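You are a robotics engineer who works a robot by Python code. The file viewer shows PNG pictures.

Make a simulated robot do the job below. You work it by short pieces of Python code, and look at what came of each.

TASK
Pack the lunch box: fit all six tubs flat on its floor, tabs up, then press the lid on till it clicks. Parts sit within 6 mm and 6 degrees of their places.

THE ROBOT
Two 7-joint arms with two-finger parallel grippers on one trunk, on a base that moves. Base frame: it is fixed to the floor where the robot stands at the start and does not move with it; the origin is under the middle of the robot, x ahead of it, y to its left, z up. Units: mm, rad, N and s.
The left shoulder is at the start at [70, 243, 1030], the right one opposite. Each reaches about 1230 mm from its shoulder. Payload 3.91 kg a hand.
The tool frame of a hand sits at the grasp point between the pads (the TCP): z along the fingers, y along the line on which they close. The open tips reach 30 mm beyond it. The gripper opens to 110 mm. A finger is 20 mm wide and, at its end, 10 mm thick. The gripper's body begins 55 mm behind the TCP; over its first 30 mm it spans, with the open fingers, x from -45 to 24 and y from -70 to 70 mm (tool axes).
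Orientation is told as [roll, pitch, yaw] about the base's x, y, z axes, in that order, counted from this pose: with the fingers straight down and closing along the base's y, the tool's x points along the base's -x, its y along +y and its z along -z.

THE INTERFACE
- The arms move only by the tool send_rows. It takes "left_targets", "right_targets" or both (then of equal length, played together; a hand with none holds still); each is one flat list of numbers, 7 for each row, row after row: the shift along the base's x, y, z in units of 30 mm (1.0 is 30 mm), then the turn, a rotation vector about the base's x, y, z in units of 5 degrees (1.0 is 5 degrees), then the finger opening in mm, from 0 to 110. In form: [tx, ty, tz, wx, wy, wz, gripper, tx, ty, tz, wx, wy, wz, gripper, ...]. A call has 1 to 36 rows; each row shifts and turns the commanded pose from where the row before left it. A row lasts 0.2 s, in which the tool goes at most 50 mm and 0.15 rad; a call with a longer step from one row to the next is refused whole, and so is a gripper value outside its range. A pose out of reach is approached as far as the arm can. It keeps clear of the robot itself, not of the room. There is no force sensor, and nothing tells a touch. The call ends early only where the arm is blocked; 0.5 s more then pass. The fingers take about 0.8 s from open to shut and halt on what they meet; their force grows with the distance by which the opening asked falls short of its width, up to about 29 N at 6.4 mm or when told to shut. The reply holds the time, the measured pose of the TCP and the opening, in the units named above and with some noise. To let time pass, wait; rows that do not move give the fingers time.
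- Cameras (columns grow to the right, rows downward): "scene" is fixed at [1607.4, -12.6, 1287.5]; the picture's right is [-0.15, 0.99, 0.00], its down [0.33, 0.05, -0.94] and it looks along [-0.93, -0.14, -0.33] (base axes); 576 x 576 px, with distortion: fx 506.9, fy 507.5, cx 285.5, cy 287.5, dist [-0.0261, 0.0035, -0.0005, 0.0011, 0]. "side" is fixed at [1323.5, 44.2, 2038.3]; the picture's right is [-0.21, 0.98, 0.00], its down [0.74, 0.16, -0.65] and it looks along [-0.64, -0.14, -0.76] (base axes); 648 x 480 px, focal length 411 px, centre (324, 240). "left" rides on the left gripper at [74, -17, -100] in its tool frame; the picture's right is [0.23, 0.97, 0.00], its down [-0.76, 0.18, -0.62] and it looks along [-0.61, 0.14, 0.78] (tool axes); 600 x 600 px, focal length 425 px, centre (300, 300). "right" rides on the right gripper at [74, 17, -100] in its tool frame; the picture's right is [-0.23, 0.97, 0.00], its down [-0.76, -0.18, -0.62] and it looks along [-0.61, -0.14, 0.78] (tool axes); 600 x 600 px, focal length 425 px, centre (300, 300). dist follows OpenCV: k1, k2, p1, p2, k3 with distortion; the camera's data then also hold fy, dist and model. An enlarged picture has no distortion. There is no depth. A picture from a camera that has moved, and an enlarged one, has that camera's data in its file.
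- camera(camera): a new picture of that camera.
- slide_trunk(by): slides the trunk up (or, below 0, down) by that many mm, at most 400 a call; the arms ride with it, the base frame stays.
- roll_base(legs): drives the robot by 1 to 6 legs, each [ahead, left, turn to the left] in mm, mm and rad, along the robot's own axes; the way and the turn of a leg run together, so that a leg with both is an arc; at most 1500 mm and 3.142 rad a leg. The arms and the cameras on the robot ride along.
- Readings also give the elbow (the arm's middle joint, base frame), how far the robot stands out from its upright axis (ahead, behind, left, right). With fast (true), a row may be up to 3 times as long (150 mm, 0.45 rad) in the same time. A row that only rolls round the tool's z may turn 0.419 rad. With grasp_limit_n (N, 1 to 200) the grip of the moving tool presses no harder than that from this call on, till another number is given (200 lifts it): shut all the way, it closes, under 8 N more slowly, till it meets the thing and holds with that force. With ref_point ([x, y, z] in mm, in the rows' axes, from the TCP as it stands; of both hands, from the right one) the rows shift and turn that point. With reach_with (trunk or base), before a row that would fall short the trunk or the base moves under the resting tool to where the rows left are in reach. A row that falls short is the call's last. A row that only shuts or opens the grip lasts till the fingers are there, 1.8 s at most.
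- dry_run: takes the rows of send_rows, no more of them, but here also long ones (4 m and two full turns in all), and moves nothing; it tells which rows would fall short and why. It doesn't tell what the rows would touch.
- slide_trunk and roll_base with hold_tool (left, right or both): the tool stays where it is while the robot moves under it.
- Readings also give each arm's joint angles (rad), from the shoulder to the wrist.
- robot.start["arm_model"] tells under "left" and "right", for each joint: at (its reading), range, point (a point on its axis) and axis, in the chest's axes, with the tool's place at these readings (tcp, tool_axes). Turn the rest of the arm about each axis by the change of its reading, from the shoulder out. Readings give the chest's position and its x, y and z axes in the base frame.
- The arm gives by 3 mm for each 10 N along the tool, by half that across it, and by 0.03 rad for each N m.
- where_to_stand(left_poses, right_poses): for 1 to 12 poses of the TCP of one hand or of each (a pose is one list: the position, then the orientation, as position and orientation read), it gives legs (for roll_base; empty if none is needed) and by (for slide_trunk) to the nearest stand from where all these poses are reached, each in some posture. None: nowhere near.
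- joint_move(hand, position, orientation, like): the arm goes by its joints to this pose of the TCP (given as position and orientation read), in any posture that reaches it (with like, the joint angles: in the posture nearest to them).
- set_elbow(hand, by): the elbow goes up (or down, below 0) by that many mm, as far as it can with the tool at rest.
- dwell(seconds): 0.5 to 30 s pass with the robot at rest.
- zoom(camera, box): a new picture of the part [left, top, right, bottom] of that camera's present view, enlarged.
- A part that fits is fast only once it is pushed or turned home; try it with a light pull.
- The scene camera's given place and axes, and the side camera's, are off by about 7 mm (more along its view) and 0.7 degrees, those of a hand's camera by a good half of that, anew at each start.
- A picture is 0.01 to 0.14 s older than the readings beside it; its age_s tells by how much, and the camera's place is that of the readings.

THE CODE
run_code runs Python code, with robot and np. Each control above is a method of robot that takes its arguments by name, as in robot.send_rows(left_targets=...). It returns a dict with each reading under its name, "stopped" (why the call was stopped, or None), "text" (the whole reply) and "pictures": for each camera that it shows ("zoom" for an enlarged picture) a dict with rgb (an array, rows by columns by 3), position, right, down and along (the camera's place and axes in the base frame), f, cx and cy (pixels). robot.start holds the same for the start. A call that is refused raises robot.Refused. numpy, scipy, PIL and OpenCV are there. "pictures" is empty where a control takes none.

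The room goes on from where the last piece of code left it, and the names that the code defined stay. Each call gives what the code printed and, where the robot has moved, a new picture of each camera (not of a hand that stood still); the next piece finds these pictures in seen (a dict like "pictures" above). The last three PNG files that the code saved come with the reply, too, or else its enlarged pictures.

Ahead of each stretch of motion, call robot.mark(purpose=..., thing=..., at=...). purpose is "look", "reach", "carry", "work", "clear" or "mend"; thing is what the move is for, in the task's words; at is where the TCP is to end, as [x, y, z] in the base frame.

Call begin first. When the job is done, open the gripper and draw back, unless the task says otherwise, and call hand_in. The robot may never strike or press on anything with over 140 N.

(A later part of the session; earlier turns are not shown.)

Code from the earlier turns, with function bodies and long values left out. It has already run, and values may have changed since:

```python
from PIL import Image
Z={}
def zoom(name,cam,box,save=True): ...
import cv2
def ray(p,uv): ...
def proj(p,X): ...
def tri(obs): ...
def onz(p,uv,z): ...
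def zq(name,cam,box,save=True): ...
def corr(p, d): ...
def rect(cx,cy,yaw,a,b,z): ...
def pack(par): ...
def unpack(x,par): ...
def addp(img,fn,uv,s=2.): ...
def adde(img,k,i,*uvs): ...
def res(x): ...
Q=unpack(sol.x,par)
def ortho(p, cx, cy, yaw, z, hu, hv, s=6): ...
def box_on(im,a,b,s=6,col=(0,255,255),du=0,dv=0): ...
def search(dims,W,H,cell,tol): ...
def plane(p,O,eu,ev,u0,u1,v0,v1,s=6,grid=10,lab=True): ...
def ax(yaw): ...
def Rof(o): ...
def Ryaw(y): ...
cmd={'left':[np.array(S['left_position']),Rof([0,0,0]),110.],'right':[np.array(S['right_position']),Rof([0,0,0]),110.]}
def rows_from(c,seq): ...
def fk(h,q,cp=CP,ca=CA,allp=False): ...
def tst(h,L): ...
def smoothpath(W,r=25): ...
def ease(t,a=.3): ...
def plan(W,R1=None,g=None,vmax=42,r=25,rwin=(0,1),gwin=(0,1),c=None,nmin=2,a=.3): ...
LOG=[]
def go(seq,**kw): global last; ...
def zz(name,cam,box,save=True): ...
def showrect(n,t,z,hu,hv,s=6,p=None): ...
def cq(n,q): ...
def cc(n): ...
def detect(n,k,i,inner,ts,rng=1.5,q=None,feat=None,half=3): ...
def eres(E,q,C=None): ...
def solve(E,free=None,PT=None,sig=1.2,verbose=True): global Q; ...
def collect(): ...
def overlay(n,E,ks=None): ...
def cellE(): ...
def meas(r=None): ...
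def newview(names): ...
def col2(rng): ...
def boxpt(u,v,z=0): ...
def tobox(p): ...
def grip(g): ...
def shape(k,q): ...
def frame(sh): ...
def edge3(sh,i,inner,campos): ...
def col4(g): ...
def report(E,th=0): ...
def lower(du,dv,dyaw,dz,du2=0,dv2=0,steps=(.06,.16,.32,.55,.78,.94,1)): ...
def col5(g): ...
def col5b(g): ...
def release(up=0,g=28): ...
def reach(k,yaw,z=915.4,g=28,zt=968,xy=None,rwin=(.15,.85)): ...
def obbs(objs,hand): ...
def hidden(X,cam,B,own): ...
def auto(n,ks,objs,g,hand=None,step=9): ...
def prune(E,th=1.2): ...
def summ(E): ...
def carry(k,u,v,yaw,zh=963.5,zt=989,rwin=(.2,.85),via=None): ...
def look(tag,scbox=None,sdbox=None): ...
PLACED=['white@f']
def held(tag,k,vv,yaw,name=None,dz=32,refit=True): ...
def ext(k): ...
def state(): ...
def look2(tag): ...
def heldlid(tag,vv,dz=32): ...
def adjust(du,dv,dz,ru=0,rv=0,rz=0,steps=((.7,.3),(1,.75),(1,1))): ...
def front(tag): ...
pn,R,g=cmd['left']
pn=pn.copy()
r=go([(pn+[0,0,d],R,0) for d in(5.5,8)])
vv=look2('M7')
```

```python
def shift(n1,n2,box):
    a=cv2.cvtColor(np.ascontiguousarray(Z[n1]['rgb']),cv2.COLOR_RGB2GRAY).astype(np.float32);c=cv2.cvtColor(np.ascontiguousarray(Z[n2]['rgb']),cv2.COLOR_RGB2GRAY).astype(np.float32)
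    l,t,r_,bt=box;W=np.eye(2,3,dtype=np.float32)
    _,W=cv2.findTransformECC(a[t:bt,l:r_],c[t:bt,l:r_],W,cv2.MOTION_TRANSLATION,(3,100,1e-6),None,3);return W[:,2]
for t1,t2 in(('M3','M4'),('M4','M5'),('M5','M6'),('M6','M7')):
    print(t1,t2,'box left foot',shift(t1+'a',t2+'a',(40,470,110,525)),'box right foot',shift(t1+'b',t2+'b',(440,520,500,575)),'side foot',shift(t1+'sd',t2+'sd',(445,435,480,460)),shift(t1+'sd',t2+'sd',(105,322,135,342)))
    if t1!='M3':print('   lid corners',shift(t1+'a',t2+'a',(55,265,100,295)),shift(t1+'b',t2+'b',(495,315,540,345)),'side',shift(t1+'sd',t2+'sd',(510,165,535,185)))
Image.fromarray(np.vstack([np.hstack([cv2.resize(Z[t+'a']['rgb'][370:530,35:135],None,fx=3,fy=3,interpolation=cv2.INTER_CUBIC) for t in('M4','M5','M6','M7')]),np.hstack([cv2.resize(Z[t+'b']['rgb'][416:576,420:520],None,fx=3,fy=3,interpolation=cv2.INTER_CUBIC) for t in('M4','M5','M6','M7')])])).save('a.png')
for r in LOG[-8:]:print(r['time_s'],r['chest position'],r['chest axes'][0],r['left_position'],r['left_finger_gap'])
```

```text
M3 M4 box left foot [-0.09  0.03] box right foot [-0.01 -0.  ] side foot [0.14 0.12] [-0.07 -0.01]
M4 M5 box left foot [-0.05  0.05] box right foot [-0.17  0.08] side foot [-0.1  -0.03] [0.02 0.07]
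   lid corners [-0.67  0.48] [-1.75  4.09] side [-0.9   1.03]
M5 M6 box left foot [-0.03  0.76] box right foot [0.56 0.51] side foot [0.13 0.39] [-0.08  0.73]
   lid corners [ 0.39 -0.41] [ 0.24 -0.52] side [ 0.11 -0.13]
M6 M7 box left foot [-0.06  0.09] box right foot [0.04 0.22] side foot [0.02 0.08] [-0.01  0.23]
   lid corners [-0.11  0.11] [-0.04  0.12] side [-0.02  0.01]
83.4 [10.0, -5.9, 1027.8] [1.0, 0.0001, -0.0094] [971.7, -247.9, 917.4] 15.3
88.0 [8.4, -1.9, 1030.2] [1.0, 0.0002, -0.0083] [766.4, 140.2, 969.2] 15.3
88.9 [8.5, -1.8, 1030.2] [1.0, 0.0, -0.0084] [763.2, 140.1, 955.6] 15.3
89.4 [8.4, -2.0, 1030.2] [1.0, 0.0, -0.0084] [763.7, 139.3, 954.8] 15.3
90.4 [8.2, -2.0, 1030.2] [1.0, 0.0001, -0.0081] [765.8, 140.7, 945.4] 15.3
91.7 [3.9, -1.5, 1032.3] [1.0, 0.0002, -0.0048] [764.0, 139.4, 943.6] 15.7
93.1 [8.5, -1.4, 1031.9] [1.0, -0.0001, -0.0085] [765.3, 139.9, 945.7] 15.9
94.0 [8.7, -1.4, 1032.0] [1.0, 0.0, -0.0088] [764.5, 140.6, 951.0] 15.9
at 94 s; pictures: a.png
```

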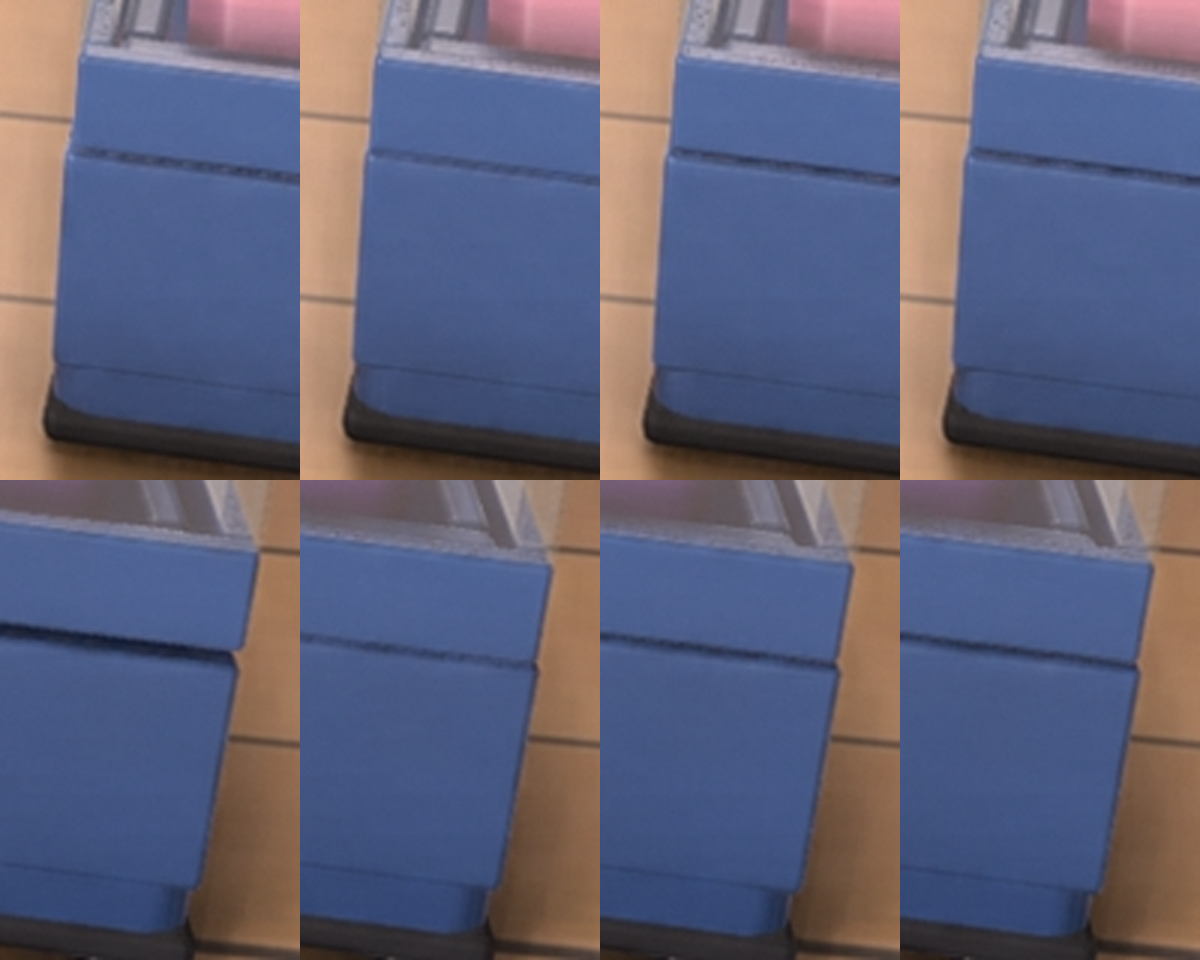

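```python
p0,R,_=cmd['left']
robot.mark(purpose='clear',thing='lid',at=[float(x) for x in meas()[0]+[-30,0,130]])
seq=[(p0,R,45.)]+plan([p0+[0,0,60],p0+[-30,0,130]],R,110,c=[p0,R,45.],vmax=35,gwin=(0,.7))
r=go(seq,grasp_limit_n=200)
vv=look2('M8');EL8=heldlid('M8',vv,meas()[0][2]-913.6) if False else None
zz('F1','scene',[358,285,542,430]);zz('F2','side',[335,305,455,418]);zz('F3','left',[20,0,580,400])
objs=['box','cell']+PLACED
Q['lid@F']=Q['lid@M7'].copy();Ef=auto('F1',['lid@F'],['lid@F'],1.2)+auto('F2',['lid@F'],['lid@F'],1.2);solve(prune(Ef,1.5),free=['lid@F'],PT=[],sig=.6);print(tobox(Q['lid@F']))
```

```text
rows 7 stopped None t 96.1 pos [ 734.9  139.5 1080.5] err [-1.49  0.67  0.  ] roterr deg [0.04 0.09 0.07] gap 110.0 q [1.946, 0.707, -1.59, 1.792, -1.246, 1.728, -0.576] elbow [477.9, 563.4, 1188.7] chest [8.7, -1.2, 1030.0]
view 32 mount seen [  72.39  -17.86 -102.9 ]
lid@F [765.27 139.95  -6.75 913.7    0.03   0.1 ]
edge rms px 0.2000862308567502
[ 0.36 -0.2 ]
at 96 s; pictures: scene, left, side, F1.png, F2.png, F3.png
```

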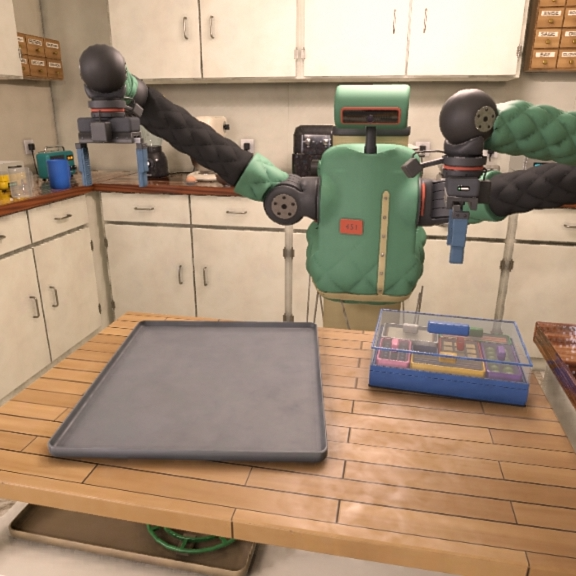

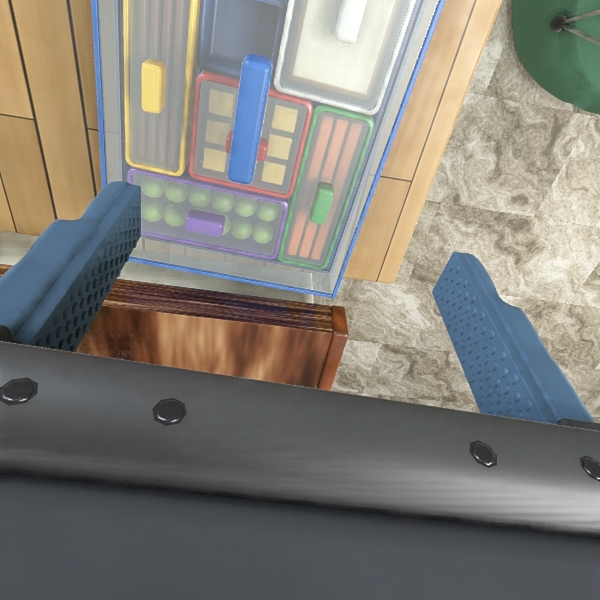

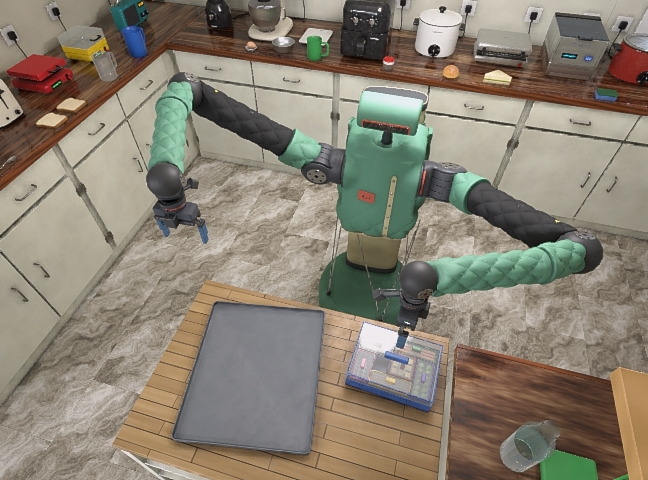

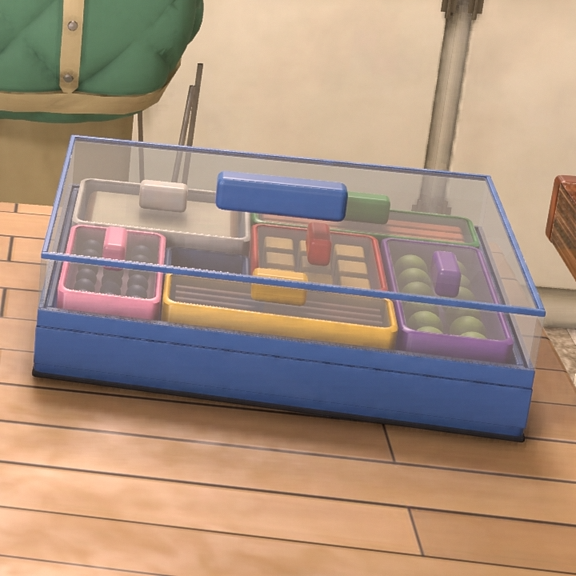

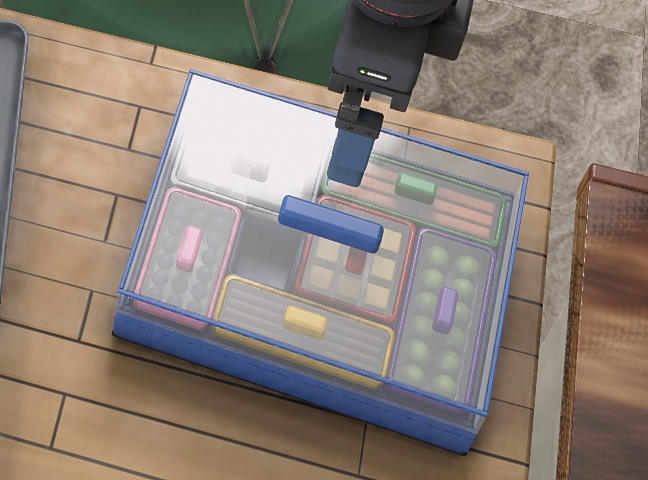

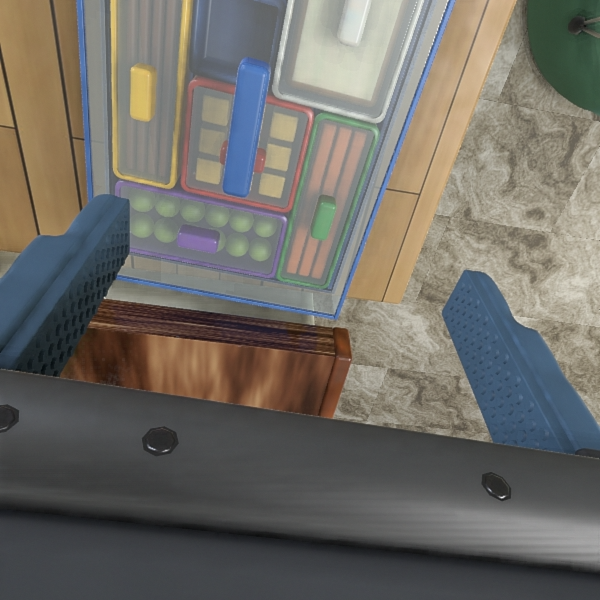

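Request:
hand_in()

```text
Handed in.
```

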